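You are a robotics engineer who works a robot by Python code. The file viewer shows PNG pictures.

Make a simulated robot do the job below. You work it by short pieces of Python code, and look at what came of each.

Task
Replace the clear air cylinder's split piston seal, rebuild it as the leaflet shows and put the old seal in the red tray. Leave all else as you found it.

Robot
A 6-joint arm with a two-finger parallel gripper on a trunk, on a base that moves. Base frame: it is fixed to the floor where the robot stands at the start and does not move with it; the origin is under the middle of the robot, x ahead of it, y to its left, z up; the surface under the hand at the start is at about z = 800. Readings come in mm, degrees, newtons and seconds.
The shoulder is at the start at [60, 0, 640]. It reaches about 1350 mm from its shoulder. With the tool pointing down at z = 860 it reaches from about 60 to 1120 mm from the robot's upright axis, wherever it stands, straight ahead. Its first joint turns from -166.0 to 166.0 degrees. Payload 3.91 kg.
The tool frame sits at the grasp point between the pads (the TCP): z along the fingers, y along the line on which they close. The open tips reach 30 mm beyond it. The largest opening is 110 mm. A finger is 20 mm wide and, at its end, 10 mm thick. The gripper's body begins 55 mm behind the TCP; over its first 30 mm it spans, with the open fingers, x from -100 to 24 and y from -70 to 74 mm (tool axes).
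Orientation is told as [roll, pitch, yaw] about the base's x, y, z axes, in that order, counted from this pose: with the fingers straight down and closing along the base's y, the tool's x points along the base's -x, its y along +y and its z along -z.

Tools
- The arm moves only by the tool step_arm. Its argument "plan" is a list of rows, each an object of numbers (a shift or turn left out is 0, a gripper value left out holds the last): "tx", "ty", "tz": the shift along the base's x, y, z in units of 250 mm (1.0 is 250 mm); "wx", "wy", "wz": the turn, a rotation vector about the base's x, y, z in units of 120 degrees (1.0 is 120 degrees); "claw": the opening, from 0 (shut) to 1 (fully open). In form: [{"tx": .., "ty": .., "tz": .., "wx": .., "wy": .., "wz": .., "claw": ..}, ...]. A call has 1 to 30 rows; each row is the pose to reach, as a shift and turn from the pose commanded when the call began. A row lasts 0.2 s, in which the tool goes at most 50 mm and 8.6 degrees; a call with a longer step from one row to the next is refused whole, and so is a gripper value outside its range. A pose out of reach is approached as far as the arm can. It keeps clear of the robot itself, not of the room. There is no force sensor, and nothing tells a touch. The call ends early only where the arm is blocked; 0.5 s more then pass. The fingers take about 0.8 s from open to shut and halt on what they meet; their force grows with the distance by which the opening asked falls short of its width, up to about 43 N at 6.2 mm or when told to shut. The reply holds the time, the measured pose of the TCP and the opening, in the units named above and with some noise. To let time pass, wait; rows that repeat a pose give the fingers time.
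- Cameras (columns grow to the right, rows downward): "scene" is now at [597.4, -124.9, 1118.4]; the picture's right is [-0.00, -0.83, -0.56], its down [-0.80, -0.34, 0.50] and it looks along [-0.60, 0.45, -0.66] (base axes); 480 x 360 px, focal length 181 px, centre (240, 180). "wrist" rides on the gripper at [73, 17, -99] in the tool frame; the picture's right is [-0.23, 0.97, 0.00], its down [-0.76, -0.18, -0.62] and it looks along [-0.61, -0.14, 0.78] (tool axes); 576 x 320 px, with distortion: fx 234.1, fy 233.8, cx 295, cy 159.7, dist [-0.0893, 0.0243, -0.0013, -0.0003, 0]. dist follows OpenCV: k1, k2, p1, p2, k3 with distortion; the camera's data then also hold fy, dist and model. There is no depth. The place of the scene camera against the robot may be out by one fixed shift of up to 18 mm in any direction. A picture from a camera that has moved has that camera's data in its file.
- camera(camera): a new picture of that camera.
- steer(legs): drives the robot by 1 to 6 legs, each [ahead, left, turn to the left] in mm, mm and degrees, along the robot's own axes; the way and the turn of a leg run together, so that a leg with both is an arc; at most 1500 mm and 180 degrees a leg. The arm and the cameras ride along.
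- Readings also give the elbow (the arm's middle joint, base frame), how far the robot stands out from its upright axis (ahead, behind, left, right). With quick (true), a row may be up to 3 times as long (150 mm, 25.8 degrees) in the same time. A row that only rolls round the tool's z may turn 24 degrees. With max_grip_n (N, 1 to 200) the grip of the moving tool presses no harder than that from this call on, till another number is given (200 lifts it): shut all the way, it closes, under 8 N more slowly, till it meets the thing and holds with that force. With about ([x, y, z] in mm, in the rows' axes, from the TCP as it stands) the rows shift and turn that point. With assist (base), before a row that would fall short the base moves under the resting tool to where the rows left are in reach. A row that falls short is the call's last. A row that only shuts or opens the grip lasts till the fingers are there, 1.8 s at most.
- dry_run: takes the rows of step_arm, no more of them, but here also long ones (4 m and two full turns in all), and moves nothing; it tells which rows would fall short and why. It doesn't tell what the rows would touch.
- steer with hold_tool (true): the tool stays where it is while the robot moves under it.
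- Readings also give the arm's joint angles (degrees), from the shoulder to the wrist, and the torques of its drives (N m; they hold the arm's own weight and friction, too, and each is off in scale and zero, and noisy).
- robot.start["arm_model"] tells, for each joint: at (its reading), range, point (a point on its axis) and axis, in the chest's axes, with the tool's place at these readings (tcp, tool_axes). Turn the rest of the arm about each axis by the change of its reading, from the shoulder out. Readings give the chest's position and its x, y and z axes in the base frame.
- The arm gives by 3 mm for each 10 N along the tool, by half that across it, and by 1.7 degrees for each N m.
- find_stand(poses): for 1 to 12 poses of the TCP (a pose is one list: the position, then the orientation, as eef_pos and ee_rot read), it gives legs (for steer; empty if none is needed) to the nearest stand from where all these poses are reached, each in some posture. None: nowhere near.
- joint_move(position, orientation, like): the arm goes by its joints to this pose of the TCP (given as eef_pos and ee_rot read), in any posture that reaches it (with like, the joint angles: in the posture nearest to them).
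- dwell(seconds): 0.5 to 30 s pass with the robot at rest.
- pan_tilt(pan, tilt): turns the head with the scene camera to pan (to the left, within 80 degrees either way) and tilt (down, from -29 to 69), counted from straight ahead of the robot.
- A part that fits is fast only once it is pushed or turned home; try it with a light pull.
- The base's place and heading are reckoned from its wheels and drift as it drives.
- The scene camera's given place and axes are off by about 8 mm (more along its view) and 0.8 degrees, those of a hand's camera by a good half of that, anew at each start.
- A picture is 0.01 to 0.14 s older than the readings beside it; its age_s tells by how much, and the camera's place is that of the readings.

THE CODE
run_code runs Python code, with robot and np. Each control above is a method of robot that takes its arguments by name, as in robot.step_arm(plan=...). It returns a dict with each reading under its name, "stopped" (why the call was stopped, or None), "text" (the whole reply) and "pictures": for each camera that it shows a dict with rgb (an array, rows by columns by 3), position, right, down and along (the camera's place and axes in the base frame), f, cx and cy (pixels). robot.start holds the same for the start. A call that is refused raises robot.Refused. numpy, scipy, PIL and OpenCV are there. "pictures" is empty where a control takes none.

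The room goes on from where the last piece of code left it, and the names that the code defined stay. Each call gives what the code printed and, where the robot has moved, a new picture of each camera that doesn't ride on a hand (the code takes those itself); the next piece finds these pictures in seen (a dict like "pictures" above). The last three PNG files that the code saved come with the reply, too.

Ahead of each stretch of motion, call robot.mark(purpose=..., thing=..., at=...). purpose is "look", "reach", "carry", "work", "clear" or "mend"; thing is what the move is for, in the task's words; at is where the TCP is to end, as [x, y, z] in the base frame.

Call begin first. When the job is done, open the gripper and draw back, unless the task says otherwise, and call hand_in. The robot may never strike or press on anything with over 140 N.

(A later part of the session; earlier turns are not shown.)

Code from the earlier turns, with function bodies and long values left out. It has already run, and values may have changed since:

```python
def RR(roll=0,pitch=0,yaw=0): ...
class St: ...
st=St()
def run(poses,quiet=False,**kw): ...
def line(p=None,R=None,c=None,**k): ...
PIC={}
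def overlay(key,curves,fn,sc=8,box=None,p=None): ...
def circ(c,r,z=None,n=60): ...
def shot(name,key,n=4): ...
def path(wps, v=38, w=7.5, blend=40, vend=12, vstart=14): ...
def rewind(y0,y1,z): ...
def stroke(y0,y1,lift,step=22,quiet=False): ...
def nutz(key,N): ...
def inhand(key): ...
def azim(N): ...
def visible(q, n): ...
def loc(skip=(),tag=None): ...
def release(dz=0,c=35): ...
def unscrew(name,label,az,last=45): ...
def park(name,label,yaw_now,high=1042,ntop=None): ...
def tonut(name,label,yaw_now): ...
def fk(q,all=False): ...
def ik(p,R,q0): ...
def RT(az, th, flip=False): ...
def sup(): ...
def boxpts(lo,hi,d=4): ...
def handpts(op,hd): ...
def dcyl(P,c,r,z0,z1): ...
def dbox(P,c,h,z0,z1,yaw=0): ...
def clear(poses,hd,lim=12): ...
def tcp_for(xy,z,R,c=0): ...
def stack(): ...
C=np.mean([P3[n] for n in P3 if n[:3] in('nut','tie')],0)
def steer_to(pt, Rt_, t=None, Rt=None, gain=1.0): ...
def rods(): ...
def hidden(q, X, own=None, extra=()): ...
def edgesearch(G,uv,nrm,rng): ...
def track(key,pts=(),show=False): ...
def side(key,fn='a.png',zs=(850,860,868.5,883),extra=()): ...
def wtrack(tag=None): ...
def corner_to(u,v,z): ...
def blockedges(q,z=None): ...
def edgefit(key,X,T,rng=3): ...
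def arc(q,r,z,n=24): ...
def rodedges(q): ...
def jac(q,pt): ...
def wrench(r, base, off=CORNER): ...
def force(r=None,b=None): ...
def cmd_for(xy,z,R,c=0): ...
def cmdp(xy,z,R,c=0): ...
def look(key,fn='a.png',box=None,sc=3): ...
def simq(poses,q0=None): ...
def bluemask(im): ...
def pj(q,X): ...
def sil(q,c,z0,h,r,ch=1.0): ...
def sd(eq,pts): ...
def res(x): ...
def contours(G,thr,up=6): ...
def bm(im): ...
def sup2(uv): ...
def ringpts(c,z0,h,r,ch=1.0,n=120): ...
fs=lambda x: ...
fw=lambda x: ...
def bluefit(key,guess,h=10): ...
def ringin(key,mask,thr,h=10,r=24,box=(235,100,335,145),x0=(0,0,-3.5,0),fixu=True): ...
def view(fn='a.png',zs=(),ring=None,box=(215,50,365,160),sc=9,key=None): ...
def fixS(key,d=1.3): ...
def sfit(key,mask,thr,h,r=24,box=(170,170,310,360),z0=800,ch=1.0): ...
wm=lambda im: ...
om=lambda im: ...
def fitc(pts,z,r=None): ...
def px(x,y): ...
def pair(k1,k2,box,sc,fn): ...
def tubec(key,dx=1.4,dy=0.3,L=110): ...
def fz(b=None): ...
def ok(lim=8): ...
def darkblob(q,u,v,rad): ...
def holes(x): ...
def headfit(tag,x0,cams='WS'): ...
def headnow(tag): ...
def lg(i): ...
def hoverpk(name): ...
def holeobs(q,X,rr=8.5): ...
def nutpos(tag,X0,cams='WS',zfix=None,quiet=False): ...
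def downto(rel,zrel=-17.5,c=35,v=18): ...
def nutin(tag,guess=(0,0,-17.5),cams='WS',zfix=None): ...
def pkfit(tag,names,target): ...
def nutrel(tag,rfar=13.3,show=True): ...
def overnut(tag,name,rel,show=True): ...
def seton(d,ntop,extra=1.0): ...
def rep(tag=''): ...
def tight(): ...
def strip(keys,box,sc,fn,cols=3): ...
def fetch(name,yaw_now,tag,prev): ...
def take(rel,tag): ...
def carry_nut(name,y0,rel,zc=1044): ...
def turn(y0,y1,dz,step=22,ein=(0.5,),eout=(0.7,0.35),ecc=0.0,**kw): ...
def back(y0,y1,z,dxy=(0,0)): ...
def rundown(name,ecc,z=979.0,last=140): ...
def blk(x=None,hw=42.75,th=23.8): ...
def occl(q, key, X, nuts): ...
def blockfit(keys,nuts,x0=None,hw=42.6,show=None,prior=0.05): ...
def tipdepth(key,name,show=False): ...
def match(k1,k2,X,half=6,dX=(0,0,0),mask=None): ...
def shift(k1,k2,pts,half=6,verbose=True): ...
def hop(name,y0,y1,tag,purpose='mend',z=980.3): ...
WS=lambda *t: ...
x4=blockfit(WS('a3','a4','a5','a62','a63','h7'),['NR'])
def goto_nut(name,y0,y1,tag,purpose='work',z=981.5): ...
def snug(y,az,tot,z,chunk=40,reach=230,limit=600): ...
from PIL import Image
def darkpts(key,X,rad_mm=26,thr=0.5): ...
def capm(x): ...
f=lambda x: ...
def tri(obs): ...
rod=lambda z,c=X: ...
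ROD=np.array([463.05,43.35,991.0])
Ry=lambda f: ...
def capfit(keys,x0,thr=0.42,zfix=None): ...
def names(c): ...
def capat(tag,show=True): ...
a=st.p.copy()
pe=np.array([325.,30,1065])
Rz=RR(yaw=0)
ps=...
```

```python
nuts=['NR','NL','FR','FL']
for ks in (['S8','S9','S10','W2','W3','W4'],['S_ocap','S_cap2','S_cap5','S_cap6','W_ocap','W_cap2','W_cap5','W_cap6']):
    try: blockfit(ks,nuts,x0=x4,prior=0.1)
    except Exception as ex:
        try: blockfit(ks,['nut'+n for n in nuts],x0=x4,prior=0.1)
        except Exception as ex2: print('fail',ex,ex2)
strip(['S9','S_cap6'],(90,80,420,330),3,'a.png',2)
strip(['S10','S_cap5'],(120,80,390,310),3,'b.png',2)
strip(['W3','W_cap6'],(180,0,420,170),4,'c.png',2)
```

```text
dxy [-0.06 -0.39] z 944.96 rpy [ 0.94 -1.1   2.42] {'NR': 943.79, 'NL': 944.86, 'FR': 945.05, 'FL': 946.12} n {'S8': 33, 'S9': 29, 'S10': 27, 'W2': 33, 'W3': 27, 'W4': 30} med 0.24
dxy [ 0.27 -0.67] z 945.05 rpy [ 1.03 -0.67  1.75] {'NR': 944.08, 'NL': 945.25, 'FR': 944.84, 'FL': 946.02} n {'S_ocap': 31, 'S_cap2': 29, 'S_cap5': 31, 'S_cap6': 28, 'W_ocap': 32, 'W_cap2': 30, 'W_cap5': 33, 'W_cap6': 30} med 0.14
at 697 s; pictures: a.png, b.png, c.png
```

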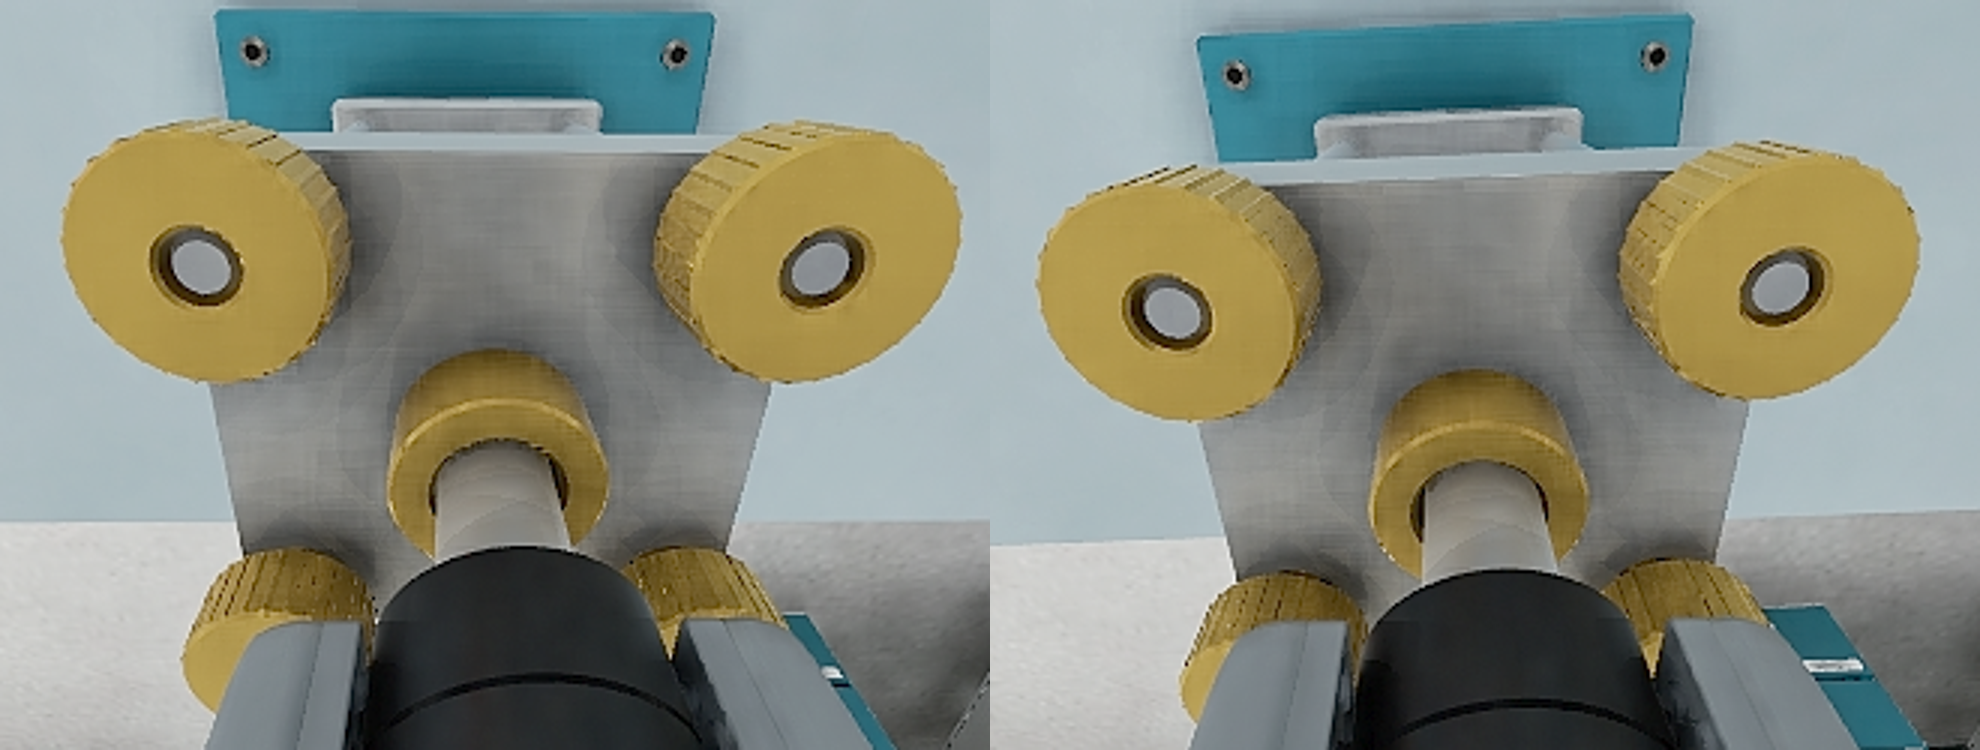

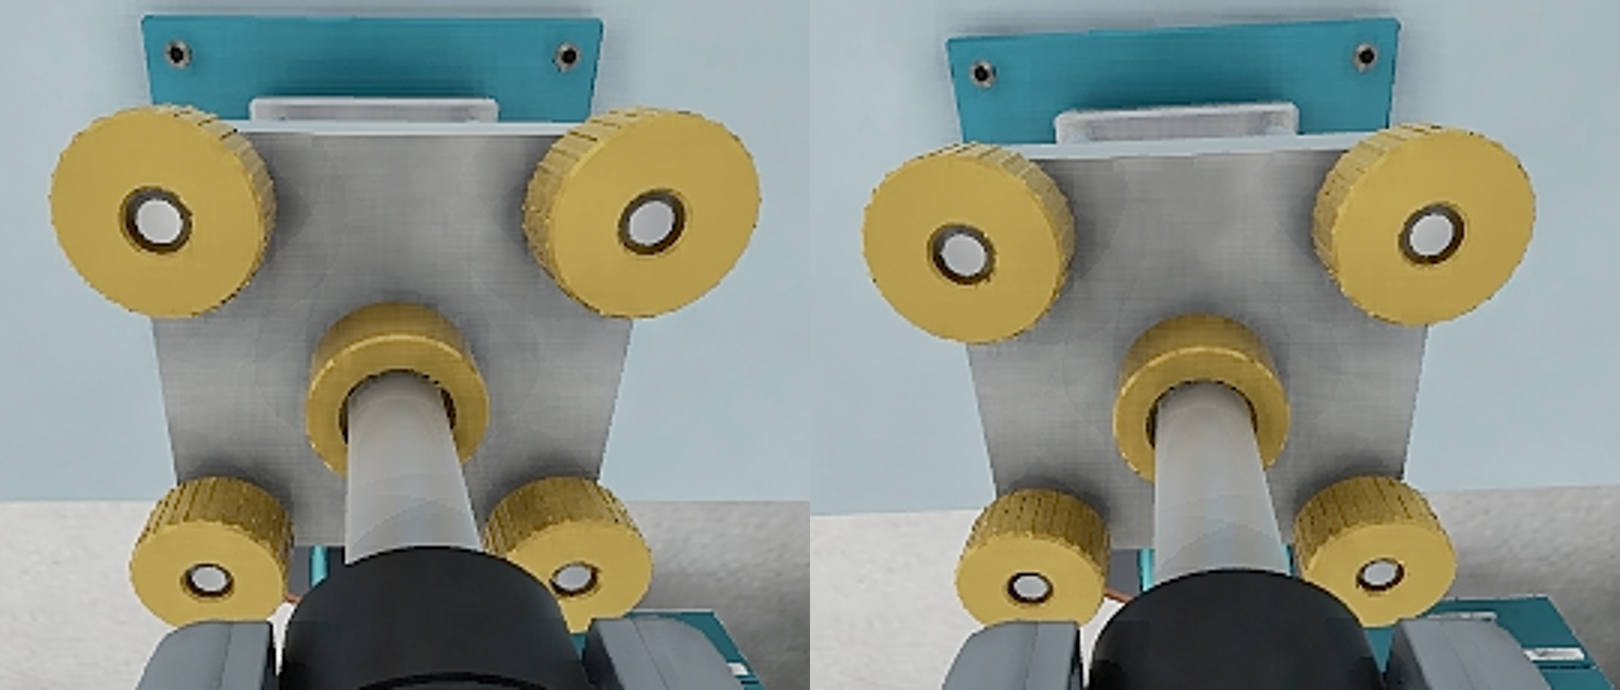

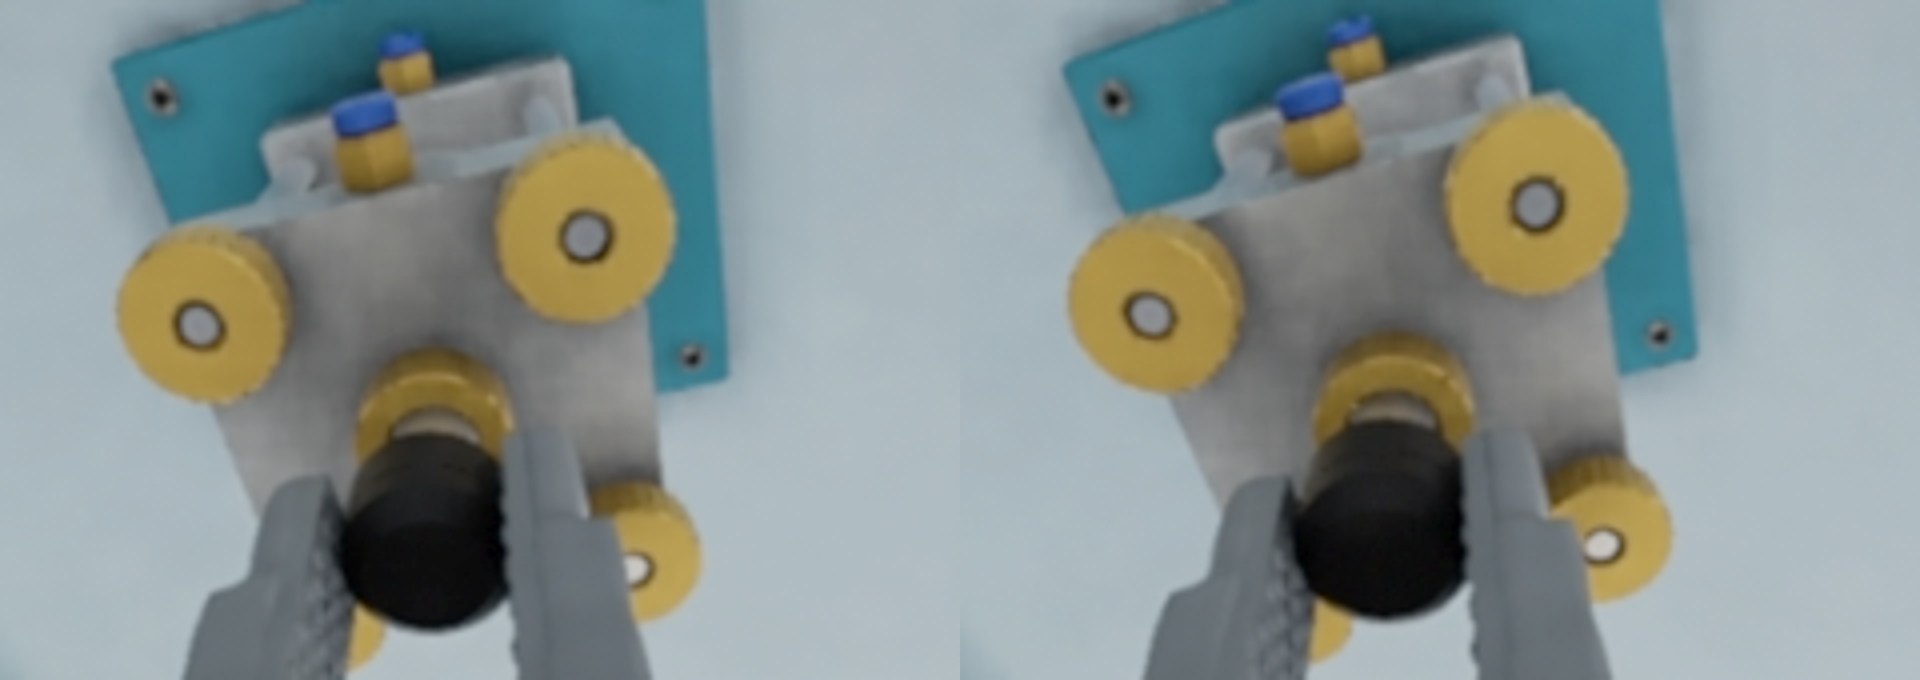

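```python
shot('wrist','W_end2',5)
overlay('W_end2',[circ(ROD,13.5,979.1,n=40),circ(C,15,957.8,n=30)],'a.png',9,(255,85,385,215))
strip(['W_end2'],(255,85,385,215),9,'b.png',1)
```

```text
at 697 s; pictures: a.png, b.png
```

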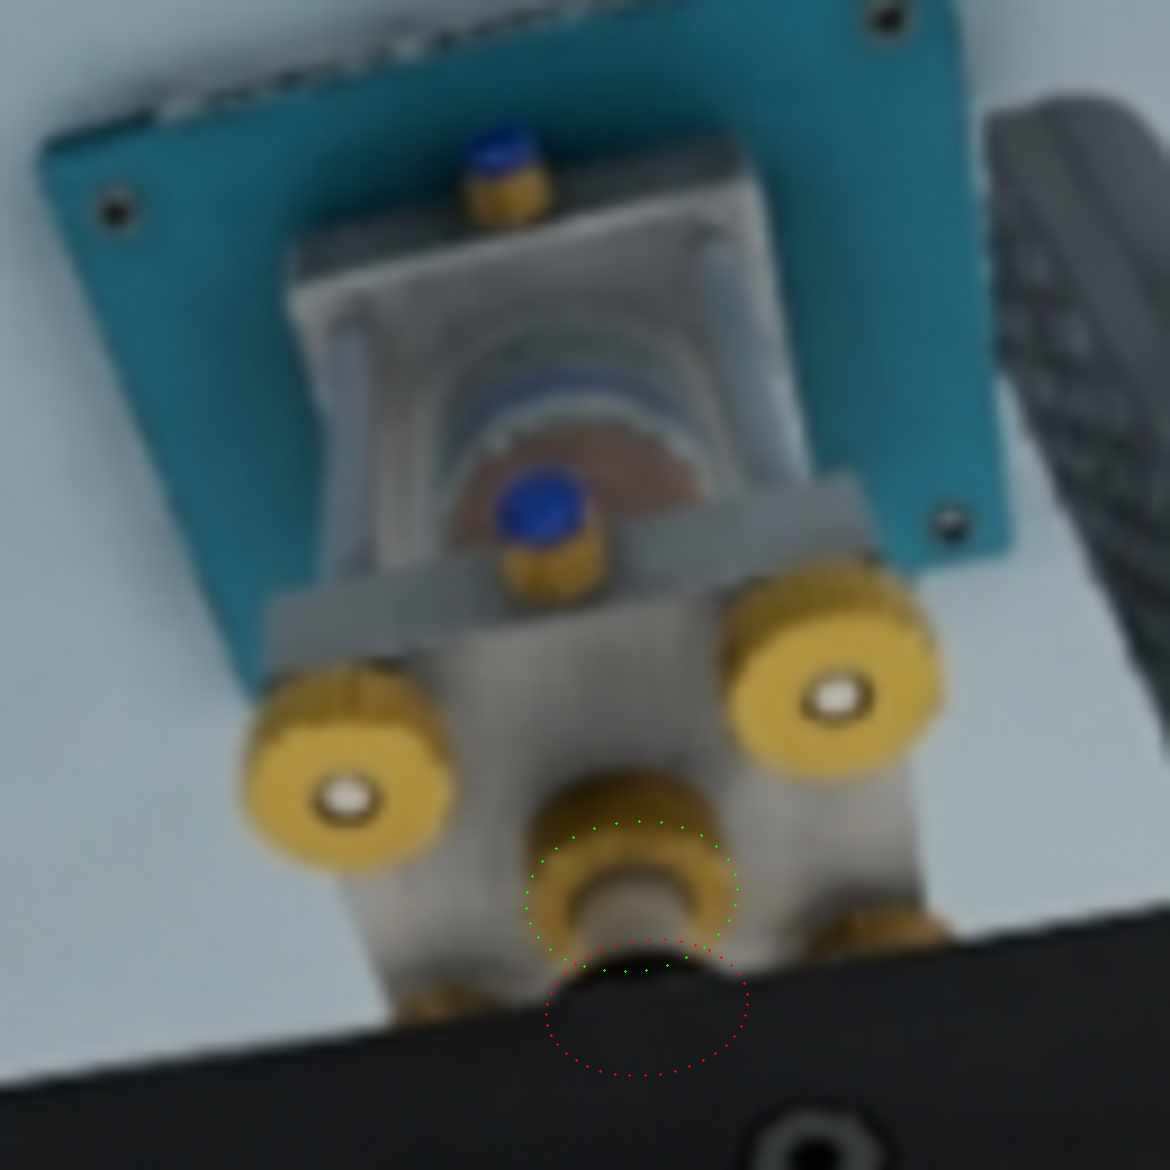

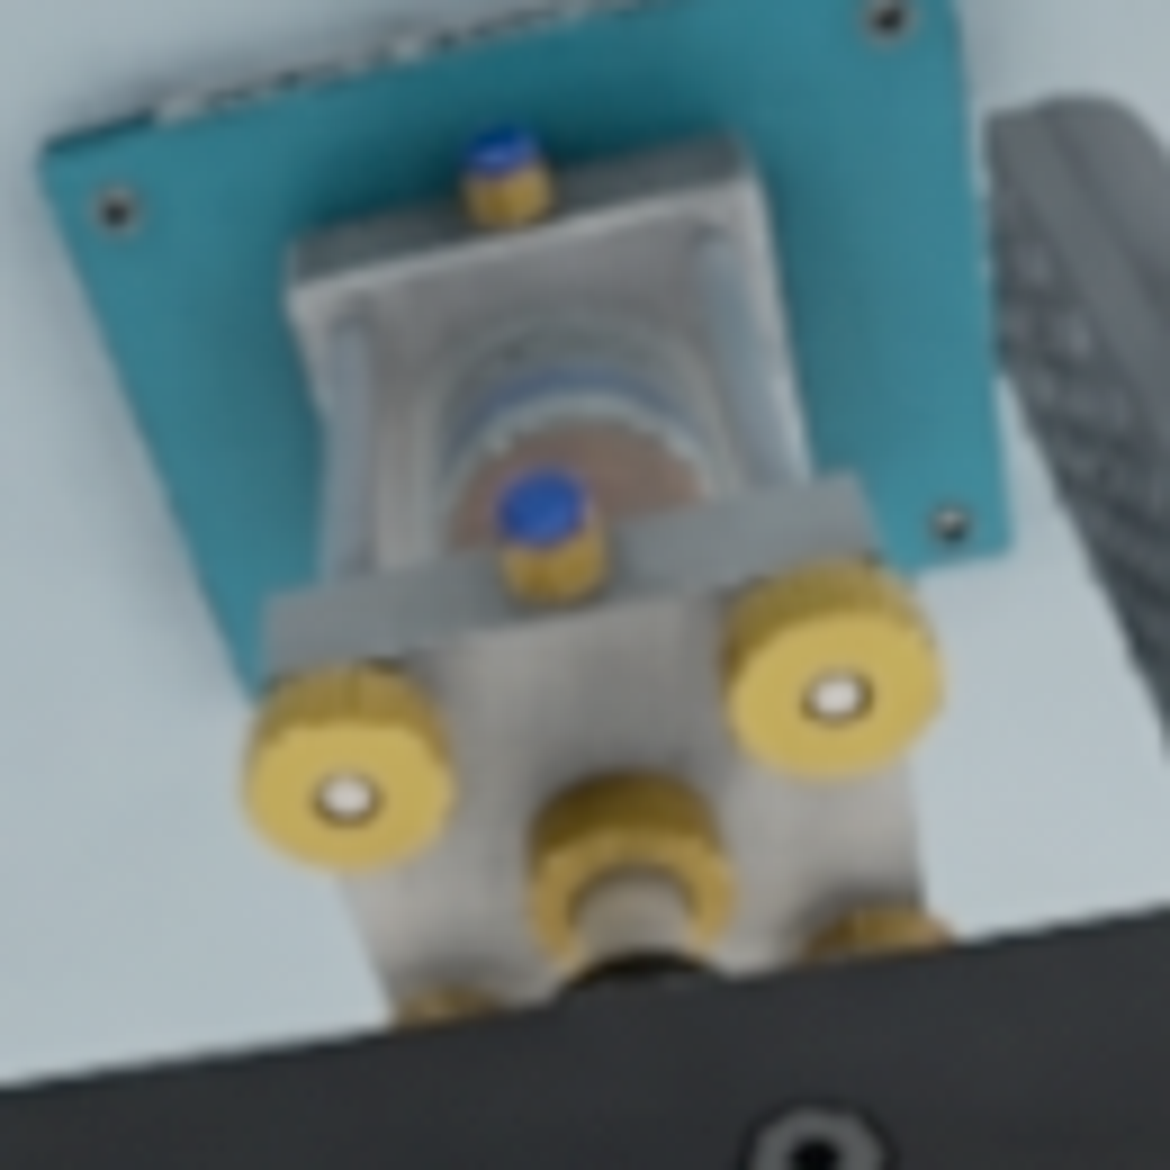

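Request:
hand_in()

```text
Handed in.
```

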